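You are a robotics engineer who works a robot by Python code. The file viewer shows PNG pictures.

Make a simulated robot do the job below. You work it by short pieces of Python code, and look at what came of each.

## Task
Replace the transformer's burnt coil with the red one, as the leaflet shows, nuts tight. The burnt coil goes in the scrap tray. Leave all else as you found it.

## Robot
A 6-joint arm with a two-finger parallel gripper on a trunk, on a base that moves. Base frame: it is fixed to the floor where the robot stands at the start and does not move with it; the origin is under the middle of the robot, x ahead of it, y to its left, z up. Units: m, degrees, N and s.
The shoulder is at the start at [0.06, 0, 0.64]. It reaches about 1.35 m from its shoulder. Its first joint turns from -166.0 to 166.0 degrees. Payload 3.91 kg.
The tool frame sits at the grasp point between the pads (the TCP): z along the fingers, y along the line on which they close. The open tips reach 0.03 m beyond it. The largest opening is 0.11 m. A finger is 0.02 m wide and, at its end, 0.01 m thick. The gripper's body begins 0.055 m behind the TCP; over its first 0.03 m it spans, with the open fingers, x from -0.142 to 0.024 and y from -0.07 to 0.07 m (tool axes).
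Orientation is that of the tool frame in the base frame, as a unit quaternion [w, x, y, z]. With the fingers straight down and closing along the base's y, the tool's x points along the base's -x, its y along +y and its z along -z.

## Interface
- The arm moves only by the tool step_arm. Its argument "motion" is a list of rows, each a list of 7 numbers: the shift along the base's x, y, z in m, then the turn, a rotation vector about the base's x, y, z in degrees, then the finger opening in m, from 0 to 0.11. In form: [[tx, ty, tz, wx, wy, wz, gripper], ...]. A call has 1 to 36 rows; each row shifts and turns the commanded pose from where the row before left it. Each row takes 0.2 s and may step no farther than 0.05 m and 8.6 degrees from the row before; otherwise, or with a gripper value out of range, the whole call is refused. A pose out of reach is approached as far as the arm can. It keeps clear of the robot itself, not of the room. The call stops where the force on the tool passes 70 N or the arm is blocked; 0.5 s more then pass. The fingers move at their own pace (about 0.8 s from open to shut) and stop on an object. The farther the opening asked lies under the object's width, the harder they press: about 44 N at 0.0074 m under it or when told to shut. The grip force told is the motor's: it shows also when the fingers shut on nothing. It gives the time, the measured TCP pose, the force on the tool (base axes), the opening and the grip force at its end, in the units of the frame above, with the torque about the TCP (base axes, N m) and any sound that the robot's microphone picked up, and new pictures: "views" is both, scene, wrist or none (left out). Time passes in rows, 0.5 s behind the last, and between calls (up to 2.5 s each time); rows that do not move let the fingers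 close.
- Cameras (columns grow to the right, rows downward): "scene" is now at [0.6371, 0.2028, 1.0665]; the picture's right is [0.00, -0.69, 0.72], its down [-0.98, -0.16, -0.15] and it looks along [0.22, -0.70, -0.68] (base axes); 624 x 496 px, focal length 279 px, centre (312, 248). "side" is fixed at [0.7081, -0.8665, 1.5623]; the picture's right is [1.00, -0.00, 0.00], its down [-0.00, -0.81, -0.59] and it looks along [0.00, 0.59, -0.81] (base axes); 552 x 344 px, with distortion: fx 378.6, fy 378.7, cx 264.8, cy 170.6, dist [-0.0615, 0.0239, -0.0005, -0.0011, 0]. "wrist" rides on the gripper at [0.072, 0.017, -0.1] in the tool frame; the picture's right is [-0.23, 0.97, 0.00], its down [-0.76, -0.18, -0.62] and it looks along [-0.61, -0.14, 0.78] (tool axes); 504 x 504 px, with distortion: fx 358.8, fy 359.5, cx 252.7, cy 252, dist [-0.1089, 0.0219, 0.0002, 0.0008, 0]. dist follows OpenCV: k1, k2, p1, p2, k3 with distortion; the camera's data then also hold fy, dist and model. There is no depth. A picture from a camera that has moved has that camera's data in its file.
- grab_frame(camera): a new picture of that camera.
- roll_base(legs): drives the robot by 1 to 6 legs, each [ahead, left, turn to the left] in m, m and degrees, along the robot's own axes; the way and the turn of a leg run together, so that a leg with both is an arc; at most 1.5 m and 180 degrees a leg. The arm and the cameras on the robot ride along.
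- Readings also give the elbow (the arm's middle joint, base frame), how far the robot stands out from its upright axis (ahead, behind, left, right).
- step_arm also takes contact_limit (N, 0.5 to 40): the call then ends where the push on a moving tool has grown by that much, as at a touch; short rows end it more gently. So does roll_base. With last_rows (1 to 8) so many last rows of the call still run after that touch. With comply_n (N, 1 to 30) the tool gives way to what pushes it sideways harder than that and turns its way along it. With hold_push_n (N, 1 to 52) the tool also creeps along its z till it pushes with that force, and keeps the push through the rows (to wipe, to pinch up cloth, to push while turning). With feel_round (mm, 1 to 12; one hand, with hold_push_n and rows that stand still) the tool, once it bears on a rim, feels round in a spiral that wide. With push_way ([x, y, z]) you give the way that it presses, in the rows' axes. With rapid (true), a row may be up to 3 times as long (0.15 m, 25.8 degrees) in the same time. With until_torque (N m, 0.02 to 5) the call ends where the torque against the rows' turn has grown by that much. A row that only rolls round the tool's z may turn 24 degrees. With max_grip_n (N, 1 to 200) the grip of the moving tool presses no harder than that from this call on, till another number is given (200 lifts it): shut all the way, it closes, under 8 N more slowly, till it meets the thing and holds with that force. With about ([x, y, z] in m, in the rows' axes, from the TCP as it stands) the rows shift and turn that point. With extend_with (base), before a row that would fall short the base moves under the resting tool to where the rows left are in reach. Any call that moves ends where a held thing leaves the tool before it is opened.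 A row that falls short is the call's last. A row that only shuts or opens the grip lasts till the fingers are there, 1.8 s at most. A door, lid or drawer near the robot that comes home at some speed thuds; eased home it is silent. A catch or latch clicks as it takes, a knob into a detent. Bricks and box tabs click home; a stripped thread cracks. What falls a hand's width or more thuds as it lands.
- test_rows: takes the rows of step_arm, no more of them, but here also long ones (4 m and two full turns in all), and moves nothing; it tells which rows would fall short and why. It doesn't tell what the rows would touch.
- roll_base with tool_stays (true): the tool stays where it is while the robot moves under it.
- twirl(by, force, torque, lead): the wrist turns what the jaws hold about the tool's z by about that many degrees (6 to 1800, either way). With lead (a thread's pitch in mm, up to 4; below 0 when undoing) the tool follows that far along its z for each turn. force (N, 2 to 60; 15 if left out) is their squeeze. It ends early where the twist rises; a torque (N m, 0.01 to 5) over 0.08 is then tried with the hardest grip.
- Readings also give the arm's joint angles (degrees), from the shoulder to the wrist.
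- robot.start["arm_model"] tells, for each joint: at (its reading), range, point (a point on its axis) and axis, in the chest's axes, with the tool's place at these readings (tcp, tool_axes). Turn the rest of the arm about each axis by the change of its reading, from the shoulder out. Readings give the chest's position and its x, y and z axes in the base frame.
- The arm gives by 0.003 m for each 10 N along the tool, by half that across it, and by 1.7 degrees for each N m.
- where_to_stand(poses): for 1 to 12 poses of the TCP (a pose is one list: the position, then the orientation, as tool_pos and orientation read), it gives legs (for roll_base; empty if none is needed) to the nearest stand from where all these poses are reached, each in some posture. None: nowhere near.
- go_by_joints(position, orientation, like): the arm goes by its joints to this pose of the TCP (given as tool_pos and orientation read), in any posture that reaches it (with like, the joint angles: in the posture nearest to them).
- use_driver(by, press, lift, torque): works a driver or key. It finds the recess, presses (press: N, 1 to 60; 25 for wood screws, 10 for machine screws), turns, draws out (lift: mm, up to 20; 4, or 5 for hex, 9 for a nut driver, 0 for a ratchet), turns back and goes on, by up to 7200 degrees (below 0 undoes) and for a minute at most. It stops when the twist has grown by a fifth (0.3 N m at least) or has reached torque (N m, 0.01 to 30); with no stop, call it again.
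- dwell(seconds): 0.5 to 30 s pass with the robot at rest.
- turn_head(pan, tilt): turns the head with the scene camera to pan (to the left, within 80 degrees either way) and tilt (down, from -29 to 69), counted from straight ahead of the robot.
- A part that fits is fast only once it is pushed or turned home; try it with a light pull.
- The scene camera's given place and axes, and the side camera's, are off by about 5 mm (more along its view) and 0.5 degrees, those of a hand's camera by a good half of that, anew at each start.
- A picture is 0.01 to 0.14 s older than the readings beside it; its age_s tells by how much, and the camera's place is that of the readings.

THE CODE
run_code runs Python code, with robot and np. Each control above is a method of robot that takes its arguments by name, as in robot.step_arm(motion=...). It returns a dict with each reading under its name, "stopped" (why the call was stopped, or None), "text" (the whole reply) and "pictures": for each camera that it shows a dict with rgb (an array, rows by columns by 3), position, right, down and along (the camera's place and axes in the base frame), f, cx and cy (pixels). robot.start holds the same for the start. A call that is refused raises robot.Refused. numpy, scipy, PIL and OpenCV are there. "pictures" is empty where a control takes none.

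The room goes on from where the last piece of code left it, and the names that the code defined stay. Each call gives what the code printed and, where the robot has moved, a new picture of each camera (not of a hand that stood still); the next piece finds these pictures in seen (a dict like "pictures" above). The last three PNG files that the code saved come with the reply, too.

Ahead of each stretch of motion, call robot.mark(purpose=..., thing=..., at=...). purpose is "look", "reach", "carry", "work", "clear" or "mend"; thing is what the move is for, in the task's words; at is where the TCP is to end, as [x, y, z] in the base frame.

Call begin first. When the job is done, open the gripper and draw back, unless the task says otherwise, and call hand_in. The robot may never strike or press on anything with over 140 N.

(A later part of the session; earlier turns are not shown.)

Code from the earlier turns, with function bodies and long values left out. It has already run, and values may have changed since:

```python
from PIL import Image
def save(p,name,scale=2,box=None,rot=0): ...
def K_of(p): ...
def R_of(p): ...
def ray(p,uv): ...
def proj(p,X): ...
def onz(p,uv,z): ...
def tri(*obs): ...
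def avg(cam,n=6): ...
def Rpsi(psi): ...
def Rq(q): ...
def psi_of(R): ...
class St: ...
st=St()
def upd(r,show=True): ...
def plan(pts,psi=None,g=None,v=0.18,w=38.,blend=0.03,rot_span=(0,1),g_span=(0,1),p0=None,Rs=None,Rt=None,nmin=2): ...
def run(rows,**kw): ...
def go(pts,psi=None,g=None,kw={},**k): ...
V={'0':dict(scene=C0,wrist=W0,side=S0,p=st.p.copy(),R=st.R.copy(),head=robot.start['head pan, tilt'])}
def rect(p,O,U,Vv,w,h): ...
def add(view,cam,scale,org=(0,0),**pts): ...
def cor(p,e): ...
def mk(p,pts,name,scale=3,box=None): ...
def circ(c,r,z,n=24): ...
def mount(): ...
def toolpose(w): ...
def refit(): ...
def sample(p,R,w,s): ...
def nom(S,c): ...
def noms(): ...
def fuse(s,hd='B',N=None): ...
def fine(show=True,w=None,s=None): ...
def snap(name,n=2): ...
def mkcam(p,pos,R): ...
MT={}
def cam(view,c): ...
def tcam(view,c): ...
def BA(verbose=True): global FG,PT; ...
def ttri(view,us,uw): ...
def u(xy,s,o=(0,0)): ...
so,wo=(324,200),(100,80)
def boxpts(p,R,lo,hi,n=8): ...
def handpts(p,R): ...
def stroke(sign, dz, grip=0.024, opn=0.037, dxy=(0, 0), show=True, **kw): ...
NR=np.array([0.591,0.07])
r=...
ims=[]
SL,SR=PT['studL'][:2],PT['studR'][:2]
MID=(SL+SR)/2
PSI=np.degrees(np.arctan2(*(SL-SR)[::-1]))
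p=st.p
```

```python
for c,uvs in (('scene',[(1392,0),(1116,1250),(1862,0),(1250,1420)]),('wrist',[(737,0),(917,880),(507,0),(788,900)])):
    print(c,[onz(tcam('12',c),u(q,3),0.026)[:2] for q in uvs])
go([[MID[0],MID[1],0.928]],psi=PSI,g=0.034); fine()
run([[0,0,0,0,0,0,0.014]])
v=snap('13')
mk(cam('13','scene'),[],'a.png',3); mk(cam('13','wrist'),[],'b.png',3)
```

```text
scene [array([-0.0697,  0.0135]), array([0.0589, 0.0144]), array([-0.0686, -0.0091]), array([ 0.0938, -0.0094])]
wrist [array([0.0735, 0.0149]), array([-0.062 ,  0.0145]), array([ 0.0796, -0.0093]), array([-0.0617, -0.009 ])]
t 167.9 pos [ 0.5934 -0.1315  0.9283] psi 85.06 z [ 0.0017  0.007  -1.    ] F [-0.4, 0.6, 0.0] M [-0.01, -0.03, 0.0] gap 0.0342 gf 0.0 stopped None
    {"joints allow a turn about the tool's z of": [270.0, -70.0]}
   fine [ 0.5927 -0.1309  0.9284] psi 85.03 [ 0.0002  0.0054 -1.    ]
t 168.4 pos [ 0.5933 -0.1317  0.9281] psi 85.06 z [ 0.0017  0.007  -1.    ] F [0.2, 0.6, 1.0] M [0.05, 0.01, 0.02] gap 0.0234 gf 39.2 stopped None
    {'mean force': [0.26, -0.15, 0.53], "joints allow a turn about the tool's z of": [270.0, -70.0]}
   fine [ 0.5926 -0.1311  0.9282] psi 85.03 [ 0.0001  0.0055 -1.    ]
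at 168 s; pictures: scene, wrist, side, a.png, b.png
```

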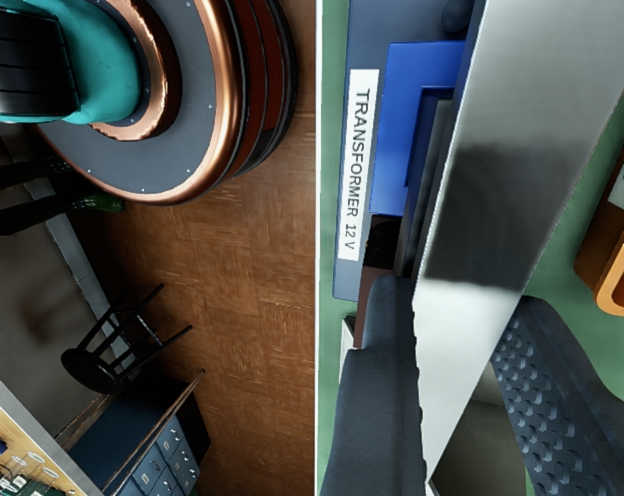

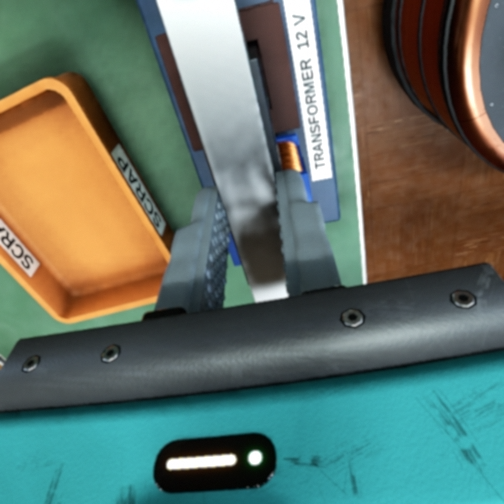

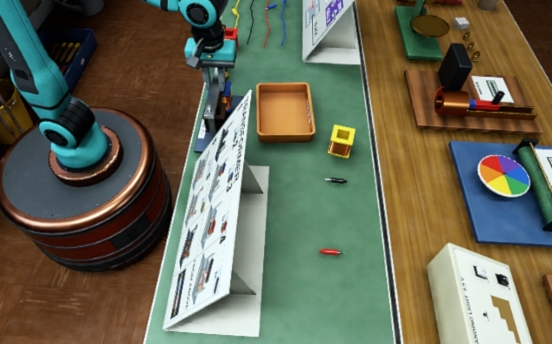

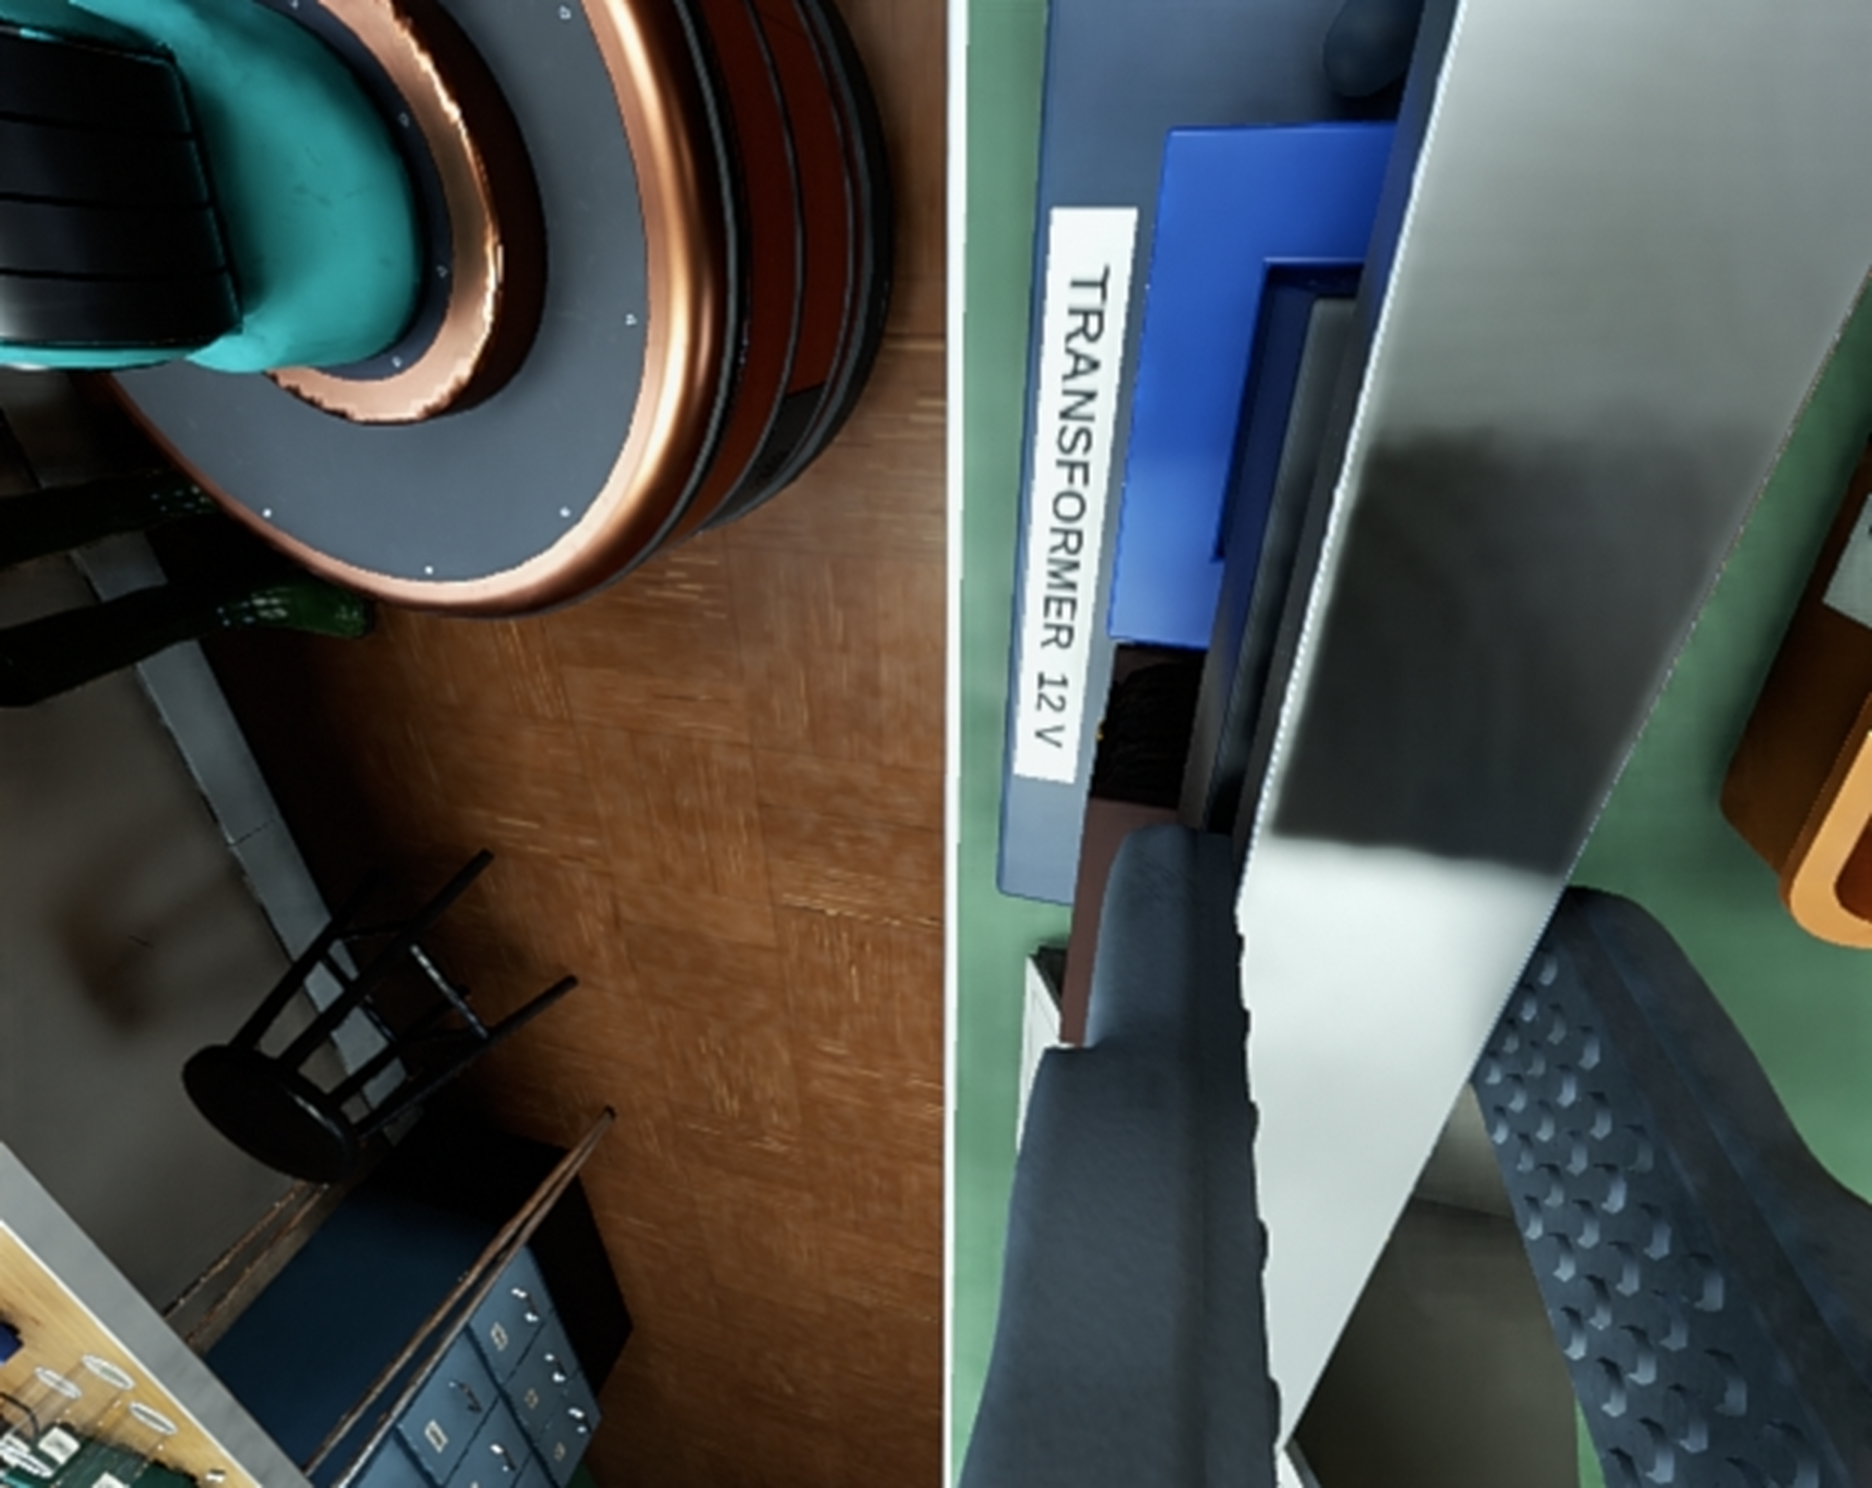

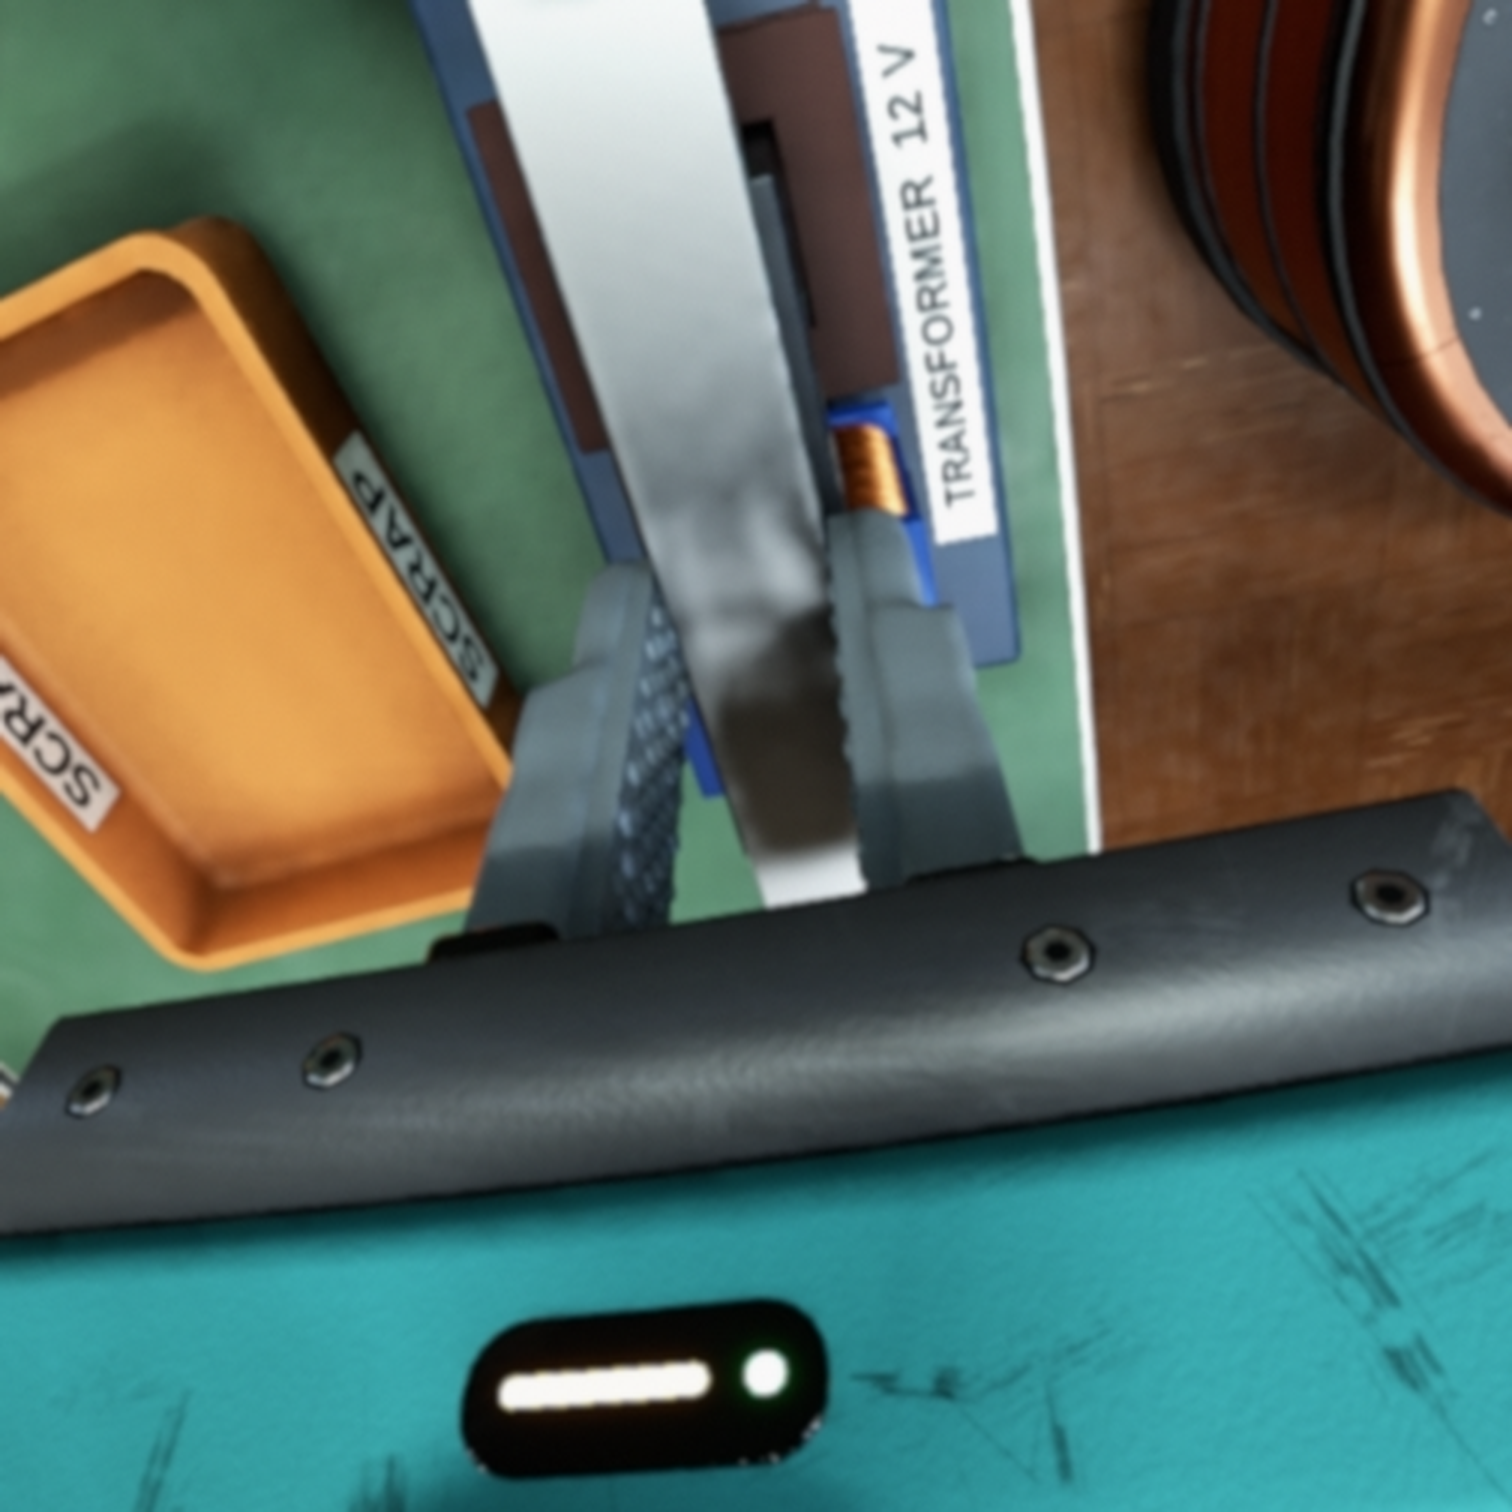

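```python
BARG=(st.p.copy(),st.R.copy())
BT=np.array([0.66,0.10])
robot.mark(purpose='carry',thing='clamp bar',at=[*BT,0.793])
r=run([[0,0,0.005,0,0,0,st.g]]*6,contact_limit=10); v=snap('14')
if not r['stopped']:
    p=st.p
    r=go([[p[0],p[1],0.98],[BT[0],BT[1],0.965],[BT[0],BT[1],0.80]],blend=[0.02,0.07],v=0.16)
    if not r['stopped']:
        r=run([[0,0,-0.002,0,0,0,st.g]]*6,contact_limit=3)
    v=snap('15')
mk(V['14']['scene'],[],'a.png',2.5); mk(V['14']['wrist'],[],'b.png',2.5)
```

```text
t 170.2 pos [ 0.5912 -0.1314  0.9581] psi 85.06 z [ 0.0017  0.007  -1.    ] F [0.4, -0.2, -1.8] M [-0.02, -0.01, -0.02] gap 0.0234 gf 38.6 stopped None
    {"joints allow a turn about the tool's z of": [270.0, -70.0]}
   fine [ 0.5914 -0.1308  0.9582] psi 85.05 [-0.      0.0061 -1.    ]
t 173.7 pos [0.6597 0.1016 0.7984] psi 85.06 z [ 0.0016  0.0042 -1.    ] F [-0.3, -0.2, -1.7] M [-0.03, 0.03, 0.02] gap 0.0234 gf 38.7 stopped None
    {"joints allow a turn about the tool's z of": [240.0, -90.0]}
t 175.4 pos [0.66   0.1002 0.7917] psi 85.06 z [ 0.0016  0.0042 -1.    ] F [-0.1, 1.3, -0.9] M [0.0, -0.02, 0.01] gap 0.0234 gf 38.6 stopped stopped in row 6: the force on the tool changed by as much as was asked; the commanded pose now lies on the row's line, as far along as the tool got
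    {"joints allow a turn about the tool's z of": [240.0, -90.0], 'stopped in row 6': "the force on the tool changed by as much as was asked; the commanded pose now lies on the row's line, as far along as the tool got"}
   fine [0.6601 0.1003 0.792 ] psi 85.06 [-0.0003  0.0049 -1.    ]
at 175 s; pictures: scene, wrist, side, a.png, b.png
```

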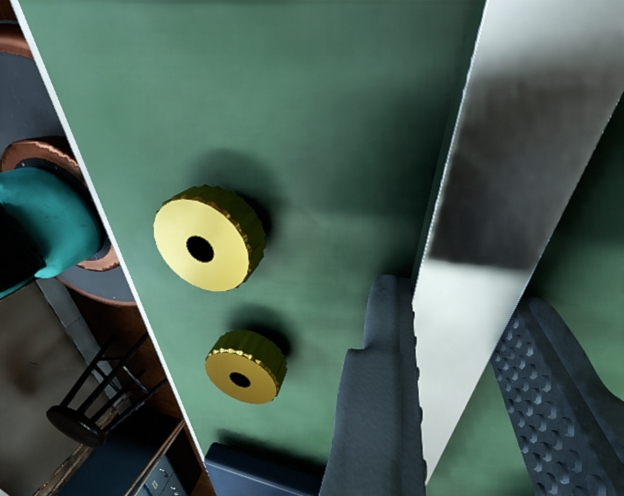

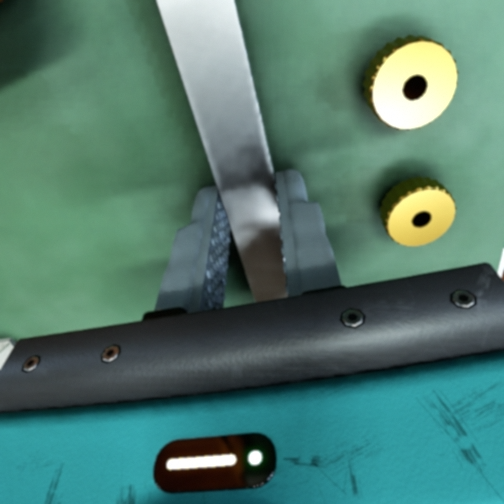

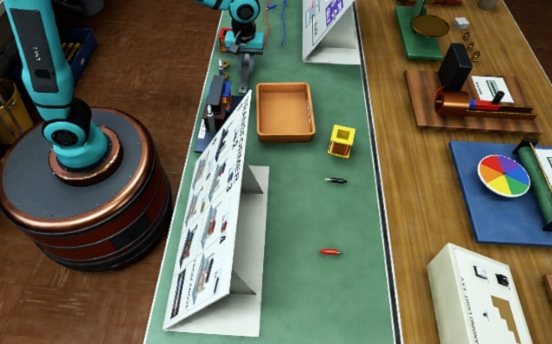

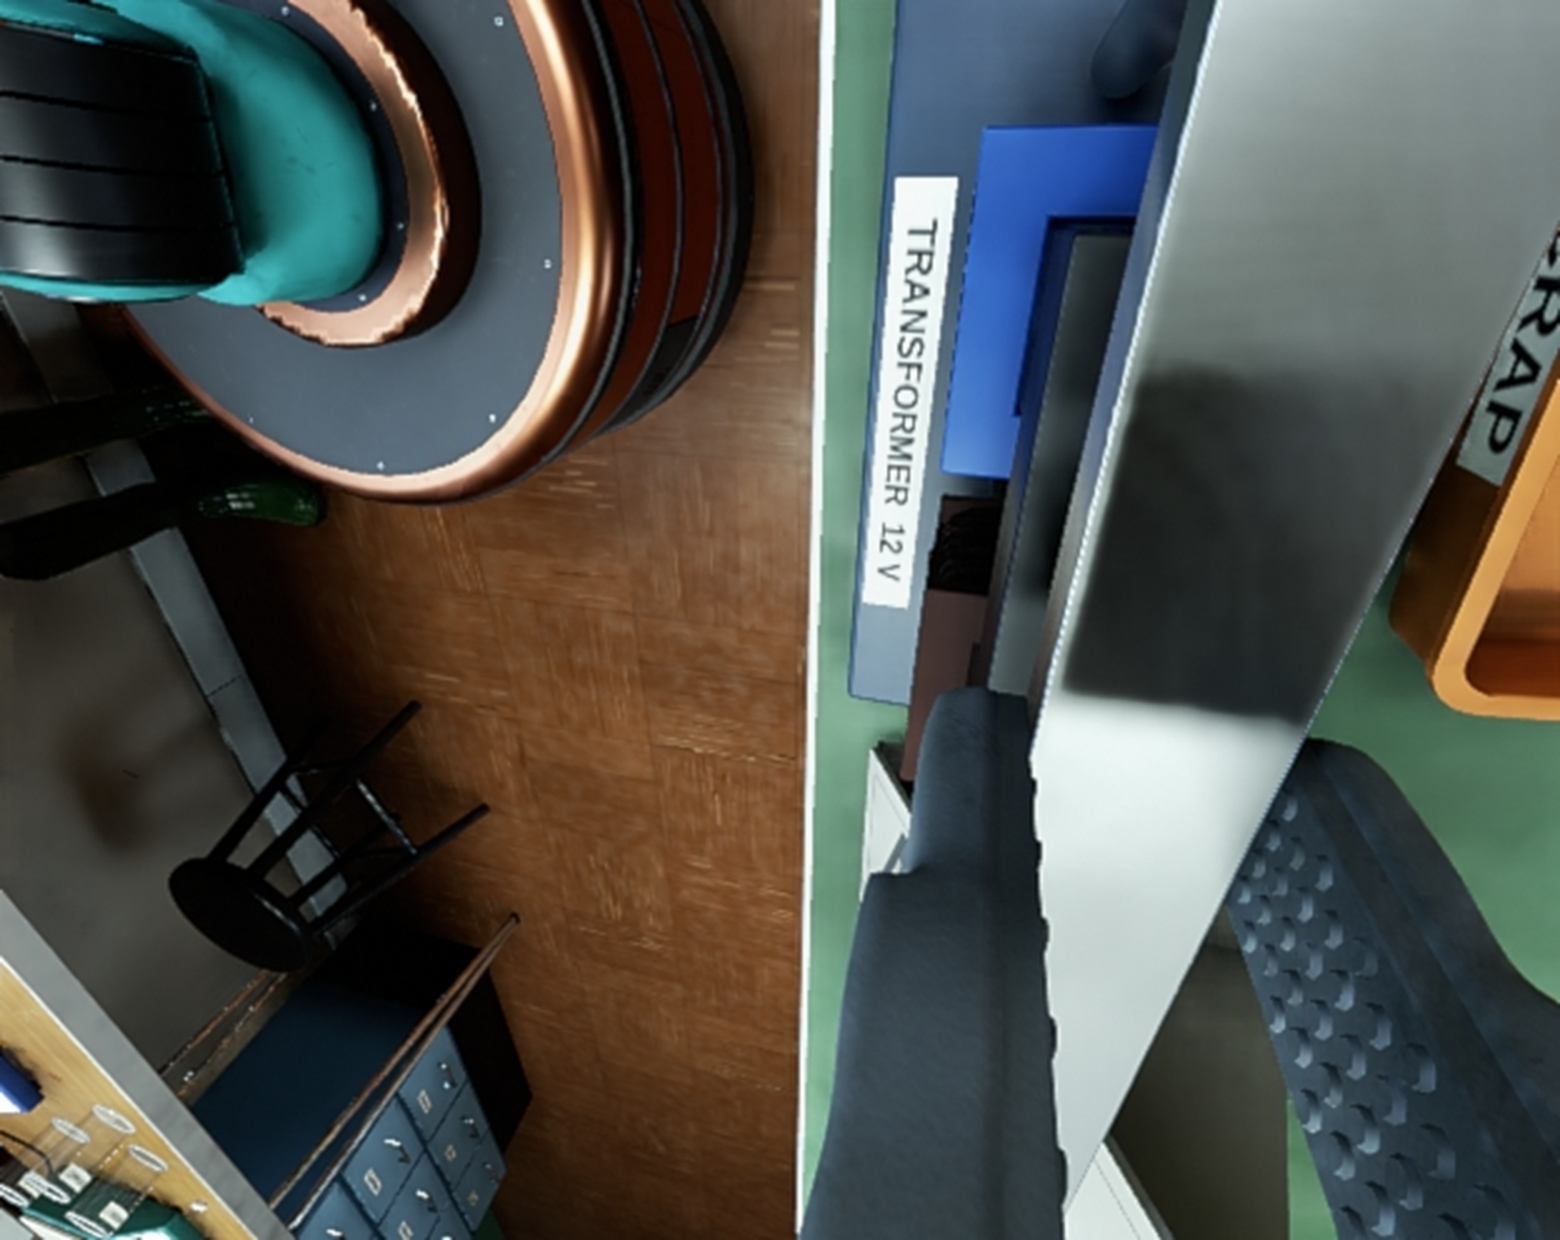

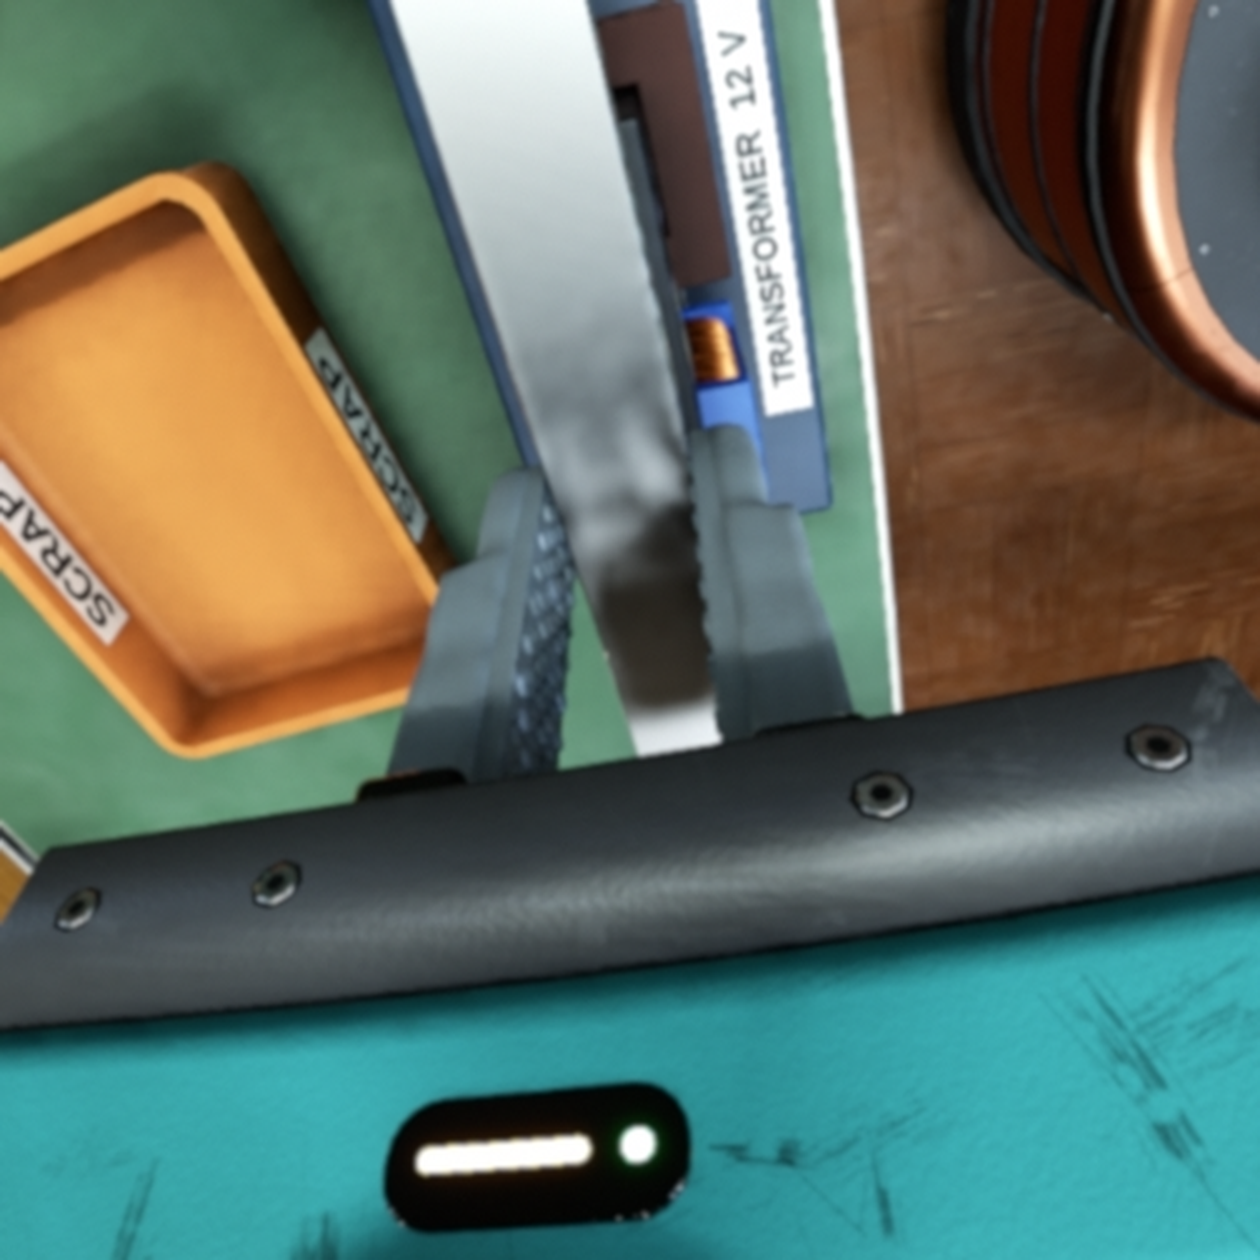

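```python
def tside(k):
    v=V[k]; return mkcam(v['side'],v['R'].T@(MT['side'][0]-v['p']),v['R'].T@MT['side'][1])
print('housing corner',tri((tside('2'),u((578,255),8,(110,0))),(tside('8'),u((617,533),7,(150,0))),(tside('4'),u((725,300),9,(165,0)))))
BART=(st.p.copy(),st.R.copy())
robot.mark(purpose='clear',thing='clamp bar',at=[*map(float,st.p[:2]),0.82])
run([[0,0,0,0,0,0,0.04]]); v=snap('16')
robot.mark(purpose='reach',thing='yoke',at=[*map(float,MID),0.904])
p=st.p
go([[p[0],p[1],0.965],[0.635,-0.06,0.975],[MID[0],MID[1],0.975],[MID[0],MID[1],0.932]],psi=PSI,g=0.046,blend=[0.09,0.04,0.03])
v=snap('17')
mk(cam('17','scene'),[PT['studL'],PT['studR']],'a.png',3); mk(cam('17','wrist'),[PT['studL'],PT['studR']],'b.png',3)
```

```text
housing corner (array([-0.0733, -0.0045, -0.0379]), [0.0008, 0.0009, 0.0006])
t 176.0 pos [0.6601 0.1007 0.7919] psi 85.06 z [-0.0012  0.0043 -1.    ] F [0.7, -0.8, -0.3] M [0.07, 0.0, 0.0] gap 0.0401 gf 0.2 stopped None
    {'mean force': [0.16, -0.04, -0.58], "joints allow a turn about the tool's z of": [240.0, -90.0]}
   fine [0.6599 0.1002 0.792 ] psi 85.06 [-0.0018  0.0047 -1.    ]
t 179.3 pos [ 0.5944 -0.1318  0.9331] psi 84.65 z [ 0.0057 -0.0003 -1.    ] F [-0.1, -0.4, 0.4] M [0.0, 0.0, -0.02] gap 0.0461 gf 0.0 stopped None
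    {"joints allow a turn about the tool's z of": [270.0, -70.0]}
   fine [ 0.5941 -0.1314  0.9323] psi 84.62 [ 0.0051 -0.0007 -1.    ]
at 179 s; pictures: scene, wrist, side, a.png, b.png
```

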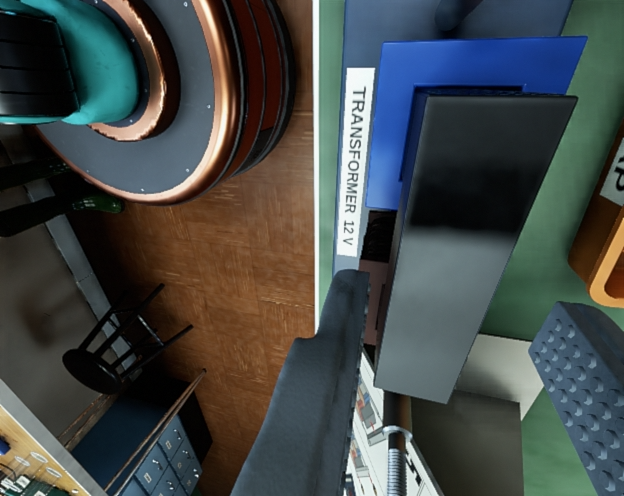

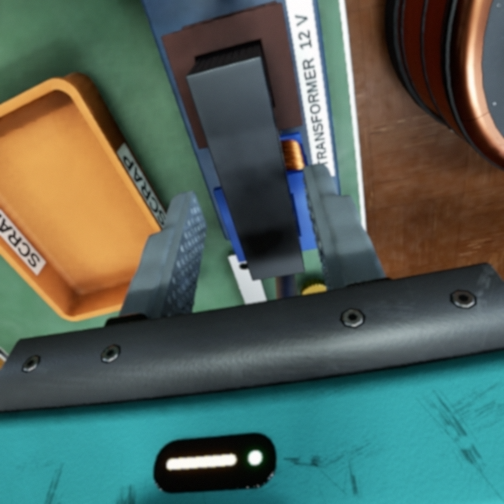

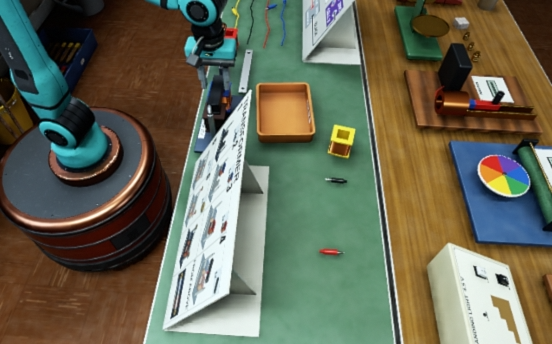

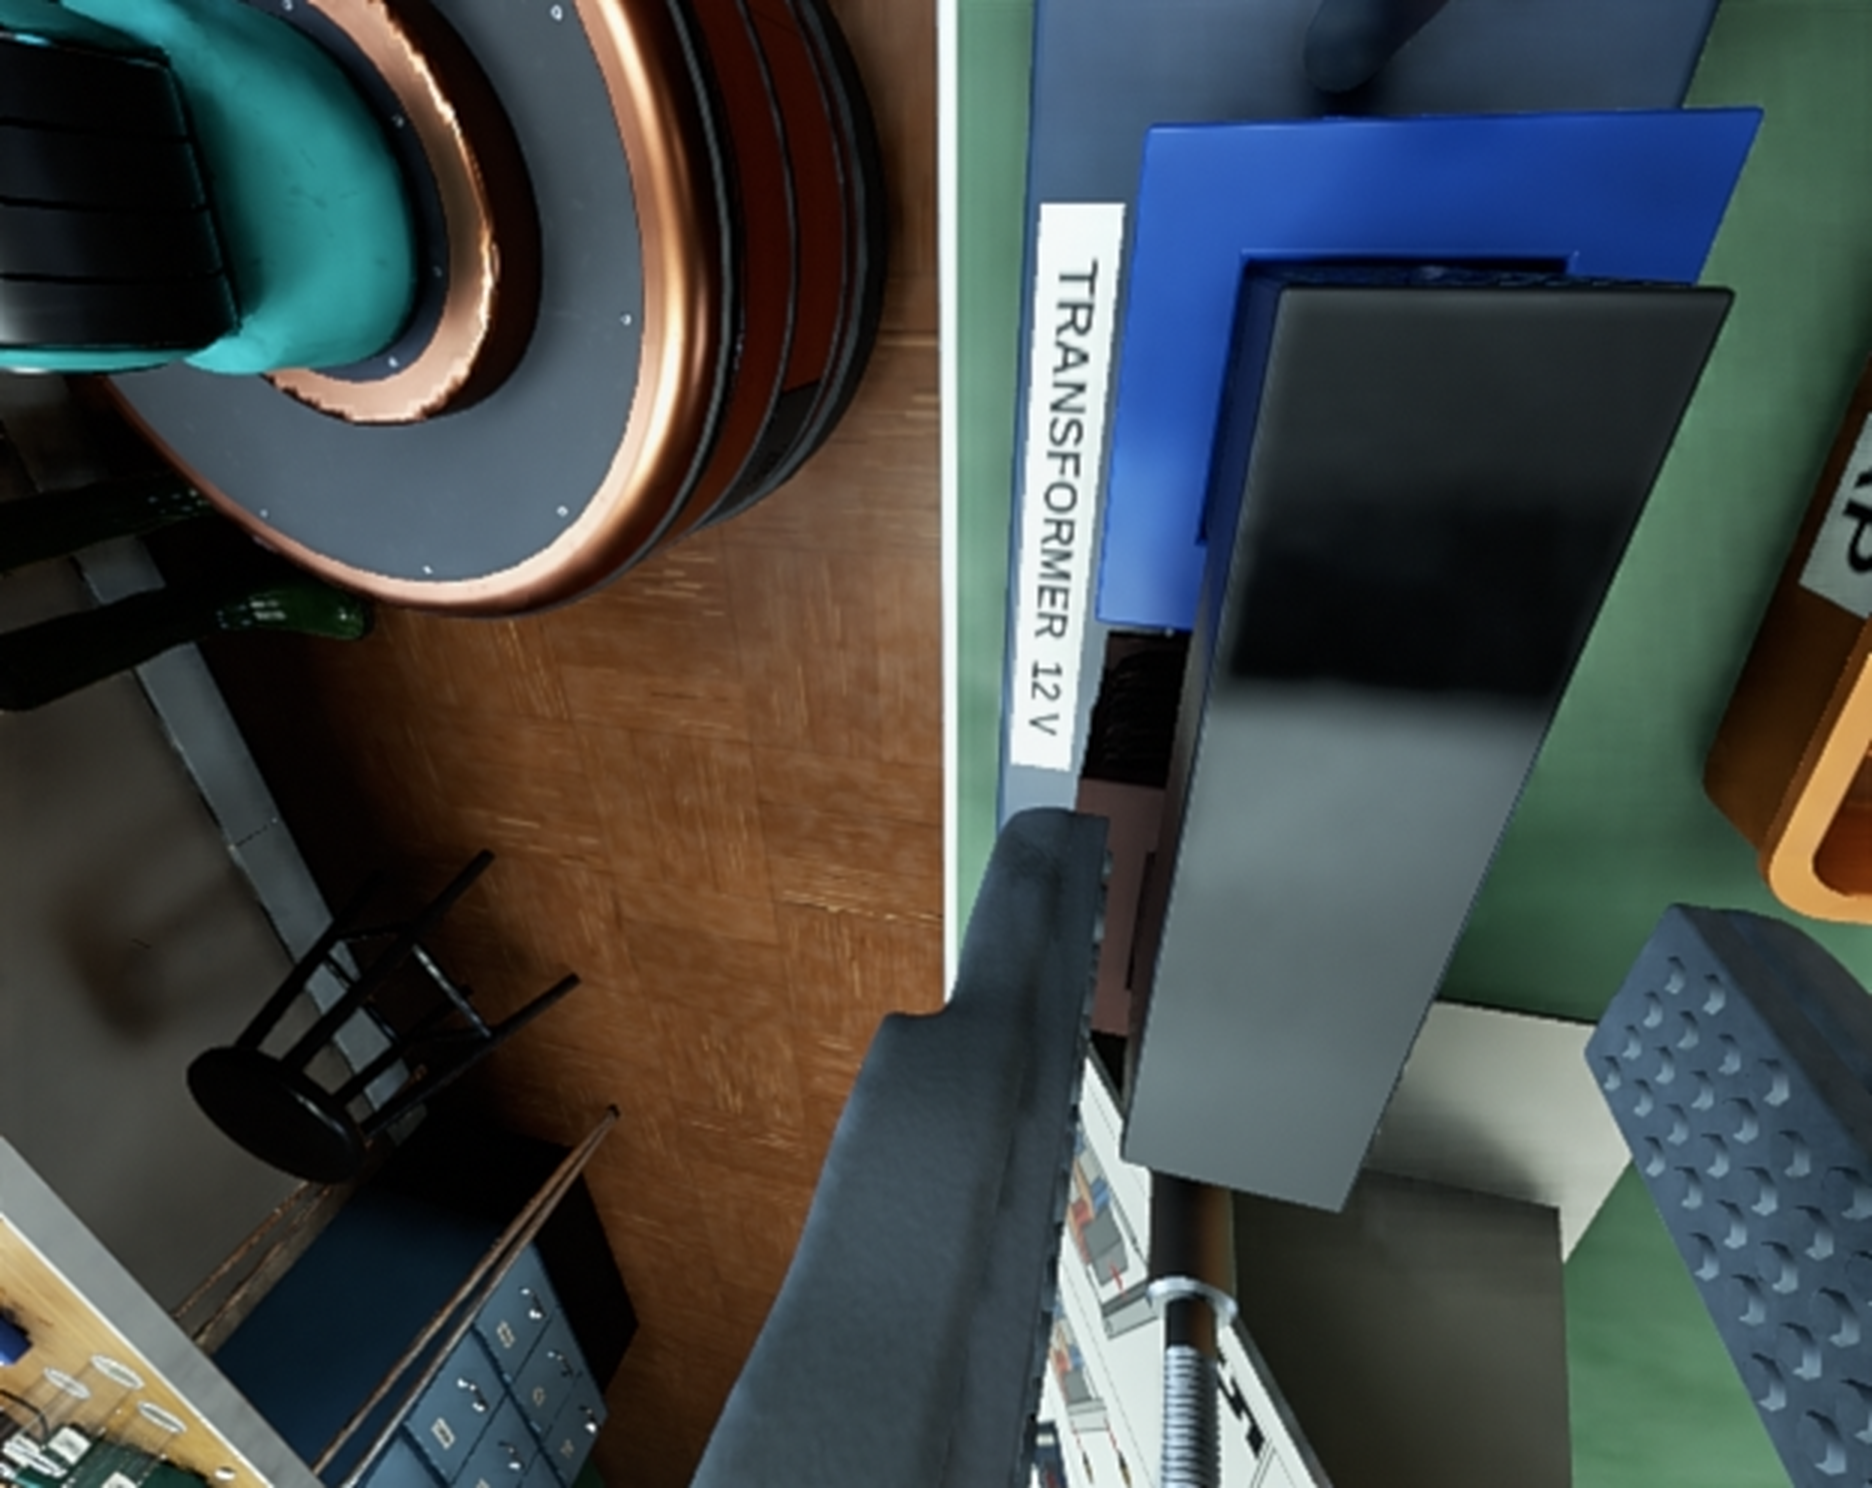

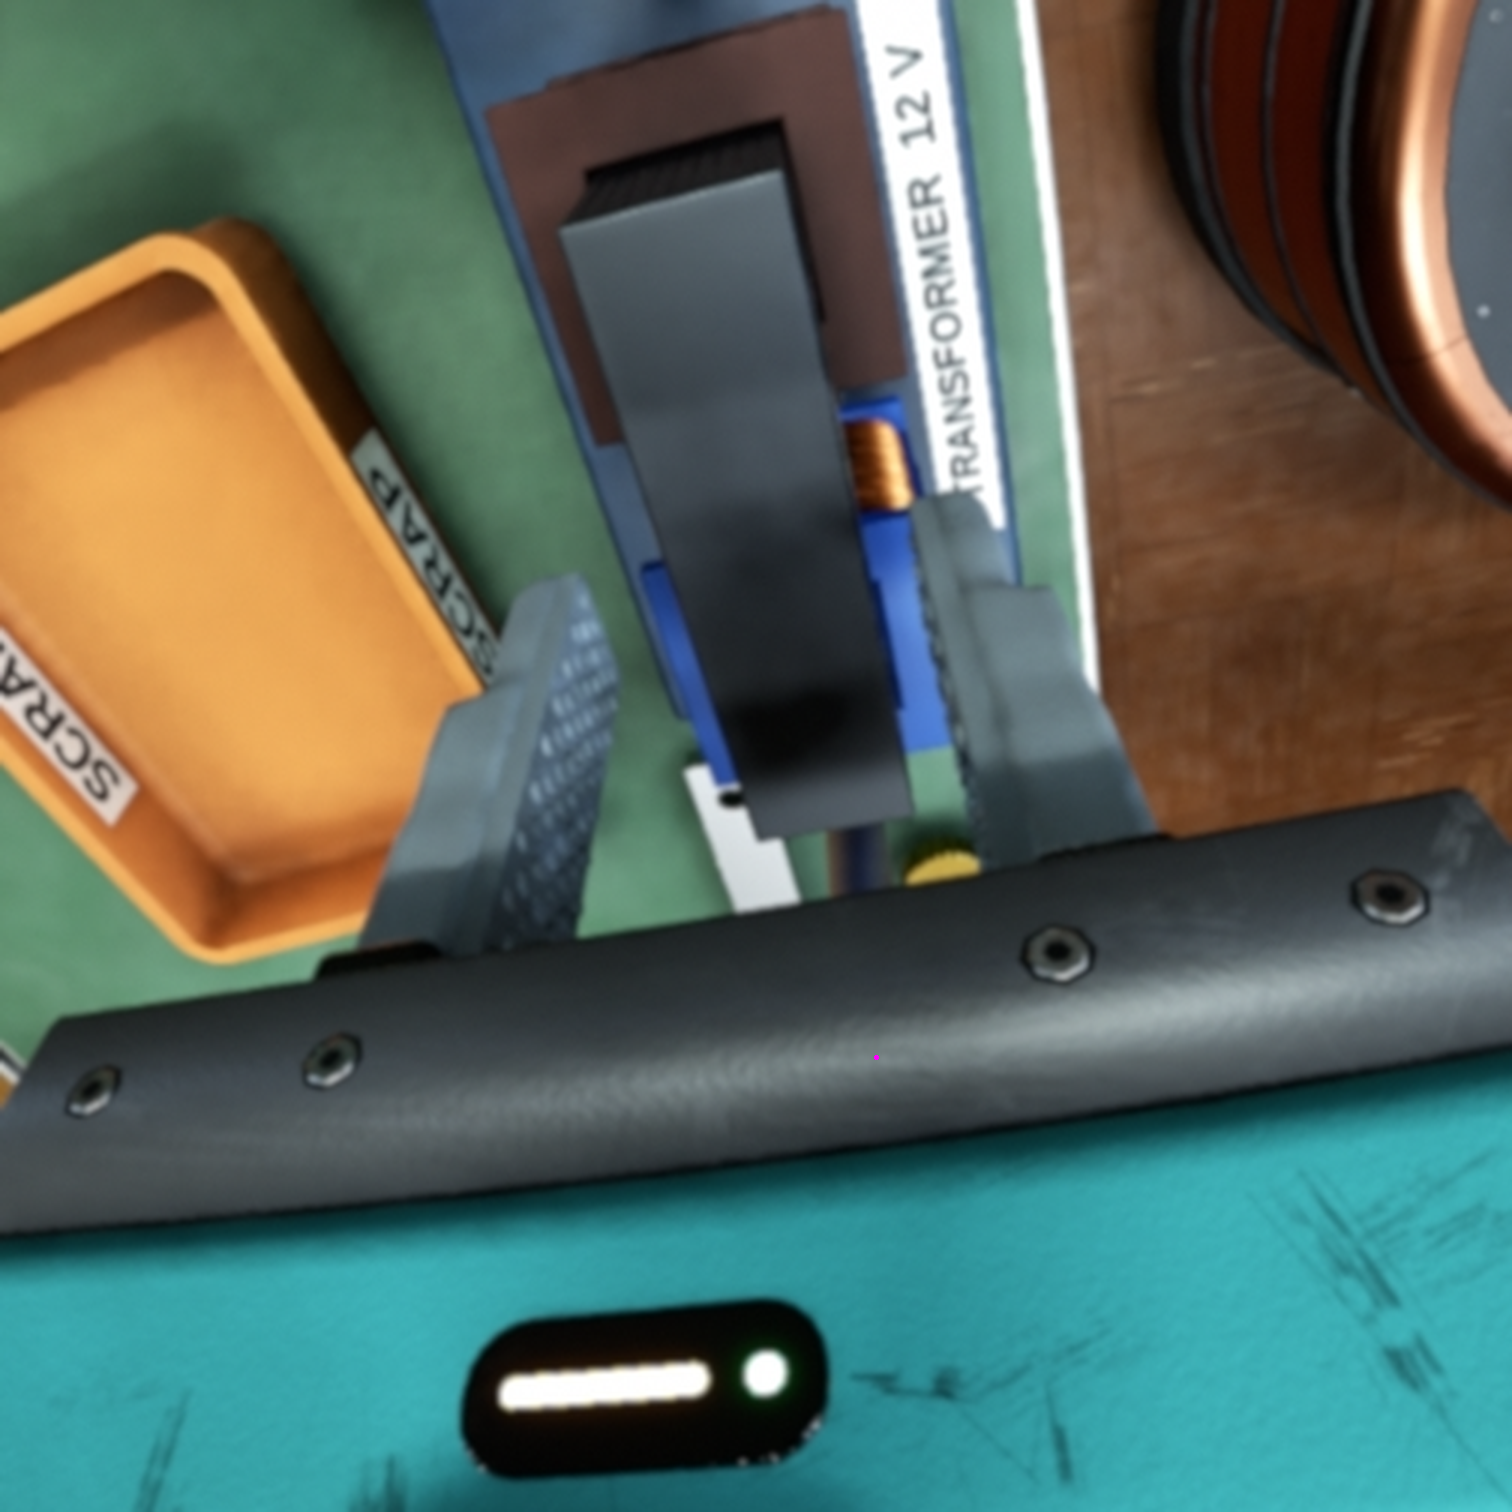

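```python
add('17','scene',3,YNL=(1279,289),YFL=(1734,288),YNR=(1122,1160),YFR=(1342,1213),BTNL=(1146,126),BTFL=(1763,107),BTNR=(1096,621),LabNL=(1041,204),LabFL=(1126,204),LabNR=(1010,764),LabFR=(1068,770),KTNL=(1079,779))
add('17','wrist',3,YNR=(783,168),YFR=(560,230),YNL=(914,813),YFL=(757,840),KTFR=(484,109),KTNR=(849,10),KTNL=(905,375),KTFL=(595,449))
add('15','scene',1,nutL=(200.3,249),nutR=(239.7,380)); add('15','wrist',1,nutR=(414.5,87.3),nutL=(422,219))
BA(['Y','K','stud','nut','BT']); fine()
def cen(pre):
    P={k:PT[pre+k] for k in ('NL','FL','NR','FR')}; c=np.mean(list(P.values()),0)
    a=(P['NL']+P['FL']-P['NR']-P['FR'])/2; b=(P['FL']+P['FR']-P['NL']-P['NR'])/2
    print(pre,c,'len %.4f wid %.4f'%(np.linalg.norm(a),np.linalg.norm(b)),'psi %.2f %.2f'%(np.degrees(np.arctan2(a[1],a[0])),90+np.degrees(np.arctan2(b[1],b[0])))); return c
YC=cen('Y'); KC=cen('KT'); BC=cen('BT'); RC=cen('RT')
r=go([[YC[0],YC[1],0.902]],psi=PSI,g=0.04,v=0.07); fine()
run([[0,0,0,0,0,0,0.015]]); v=snap('18'); YG=(st.p.copy(),st.R.copy())
```

```text
scene [ 0.8668  1.1179 -0.0857] [ 0.0729  0.1983 -0.1487] sd [0.2495 0.3916 0.5977]
wrist [ -0.1103   2.1096 -11.2638] [ 0.2072 -0.091   0.0949] sd [0.2363 0.5191 0.6256]
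side [-3.9002  2.6712  5.3226] [-0.2367  0.6296  0.1838] sd [2.683  2.6337 3.555 ]
finger [0.0095 0.0012 0.029 ] mounts [ 0.0771  0.0181 -0.1105] [-0.0578  0.0229 -0.0406]
rms 0.556351859049494 finger res [ 0.7  1.5  3.   1.   1.   0.8  0.3 -1.5 -0.4 -1.5  1.5 -2.3  0.4 -1.8
  0.1  0.2  0.8 -0.4  4.6 -0.7  4.5 -2.3  1.1  1.5 -1.2  1.1  0.1  0.7
  1.5 -1.2 -0.8 -2.4  0.7 -0.9]
  big ('0', 'scene', 'RTFR') [0.3422 2.3402]
  big ('1', 'wrist', 'KTNL') [ 1.7052 -0.4705]
  big ('3', 'scene', 'PFL') [0.2933 1.3725]
  big ('3', 'wrist', 'KTNL') [0.1044 3.04  ]
  big ('4', 'wrist', 'studL') [ 1.6485 -0.0939]
  big ('4', 'wrist', 'BarNL') [1.329  0.6425]
  big ('6', 'wrist', 'PFL') [-1.6769 -0.8194]
  big ('6', 'wrist', 'BTFL') [-1.6751 -1.3196]
  big ('6', 'wrist', 'BBFL') [-1.5388 -0.266 ]
  big ('6', 'wrist', 'RTFR') [-0.709  -1.3676]
  big ('8', 'wrist', 'studR') [2.8112 0.1597]
  big ('8', 'wrist', 'KTNR') [2.5895 0.3698]
  big ('17', 'scene', 'BTFL') [-0.3878 -1.2883]
  big ('17', 'wrist', 'KTNL') [ 0.7285 -1.3291]
  big ('15', 'wrist', 'nutL') [-1.292   0.3386]
BTFL [ 0.6265 -0.0641  0.861 ] [0.2 0.2 0.8]
BTFR [ 0.6218 -0.12    0.8622] [0.2 0.3 0.8]
BTNL [ 0.5716 -0.0598  0.8623] [0.2 0.2 0.9]
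BTNR [ 0.567  -0.1152  0.862 ] [0.2 0.4 0.9]
KTFL [ 0.6196 -0.1453  0.8631] [0.3 0.4 1.2]
KTFR [ 0.6148 -0.2005  0.8608] [0.3 0.3 0.9]
KTNL [ 0.5644 -0.1412  0.8618] [0.2 0.3 0.8]
KTNR [ 0.5593 -0.1957  0.8611] [0.3 0.3 0.8]
YFL [ 0.6128 -0.0767  0.8954] [0.3 0.2 0.9]
YFR [ 0.6029 -0.1856  0.8965] [0.3 0.3 0.8]
YNL [ 0.5832 -0.0745  0.8957] [0.2 0.2 0.9]
YNR [ 0.5737 -0.1834  0.896 ] [0.4 0.3 0.8]
YT [ 0.9205 -0.2162  0.818 ] [1.2 0.9 1.2]
nut9 [ 0.5858 -0.2174  0.9245] [0.3 0.3 0.8]
nutL [0.5932 0.1249 0.7782] [0.3 0.3 0.8]
nutR [0.5926 0.069  0.7784] [0.2 0.3 0.8]
studL [ 0.6012 -0.0424  0.9228] [0.2 0.2 0.7]
studR [ 0.5856 -0.2174  0.9233] [0.2 0.3 0.8]
   fine [ 0.5941 -0.1314  0.9323] psi 84.62 [ 0.0051 -0.0007 -1.    ]
Y [ 0.5931 -0.1301  0.8959] len 0.1093 wid 0.0295 psi 84.89 85.61
KT [ 0.5895 -0.1707  0.8617] len 0.0551 wid 0.0556 psi 84.84 85.36
BT [ 0.5967 -0.0898  0.8619] len 0.0559 wid 0.0551 psi 85.25 85.28
RT [0.6017 0.2284 0.8178] len 0.0553 wid 0.0546 psi 84.02 84.01
t 180.5 pos [ 0.5929 -0.1289  0.9033] psi 85.22 z [-0.0043 -0.0012 -1.    ] F [-0.1, 0.1, 0.0] M [-0.01, 0.03, 0.02] gap 0.0403 gf 0.0 stopped None
    {"joints allow a turn about the tool's z of": [270.0, -70.0]}
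   fine [ 0.5929 -0.1289  0.9024] psi 85.20 [-0.0049 -0.0002 -1.    ]
t 181.1 pos [ 0.5928 -0.1288  0.9032] psi 85.22 z [-0.0028  0.0001 -1.    ] F [-1.3, 1.2, -0.1] M [0.03, -0.03, 0.02] gap 0.0297 gf 43.7 stopped None
    {'mean force': [0.08, 0.67, 0.32], "joints allow a turn about the tool's z of": [270.0, -70.0]}
   fine [ 0.5929 -0.1288  0.9024] psi 85.20 [-0.0039  0.0004 -1.    ]
at 181 s; pictures: scene, wrist, side
```

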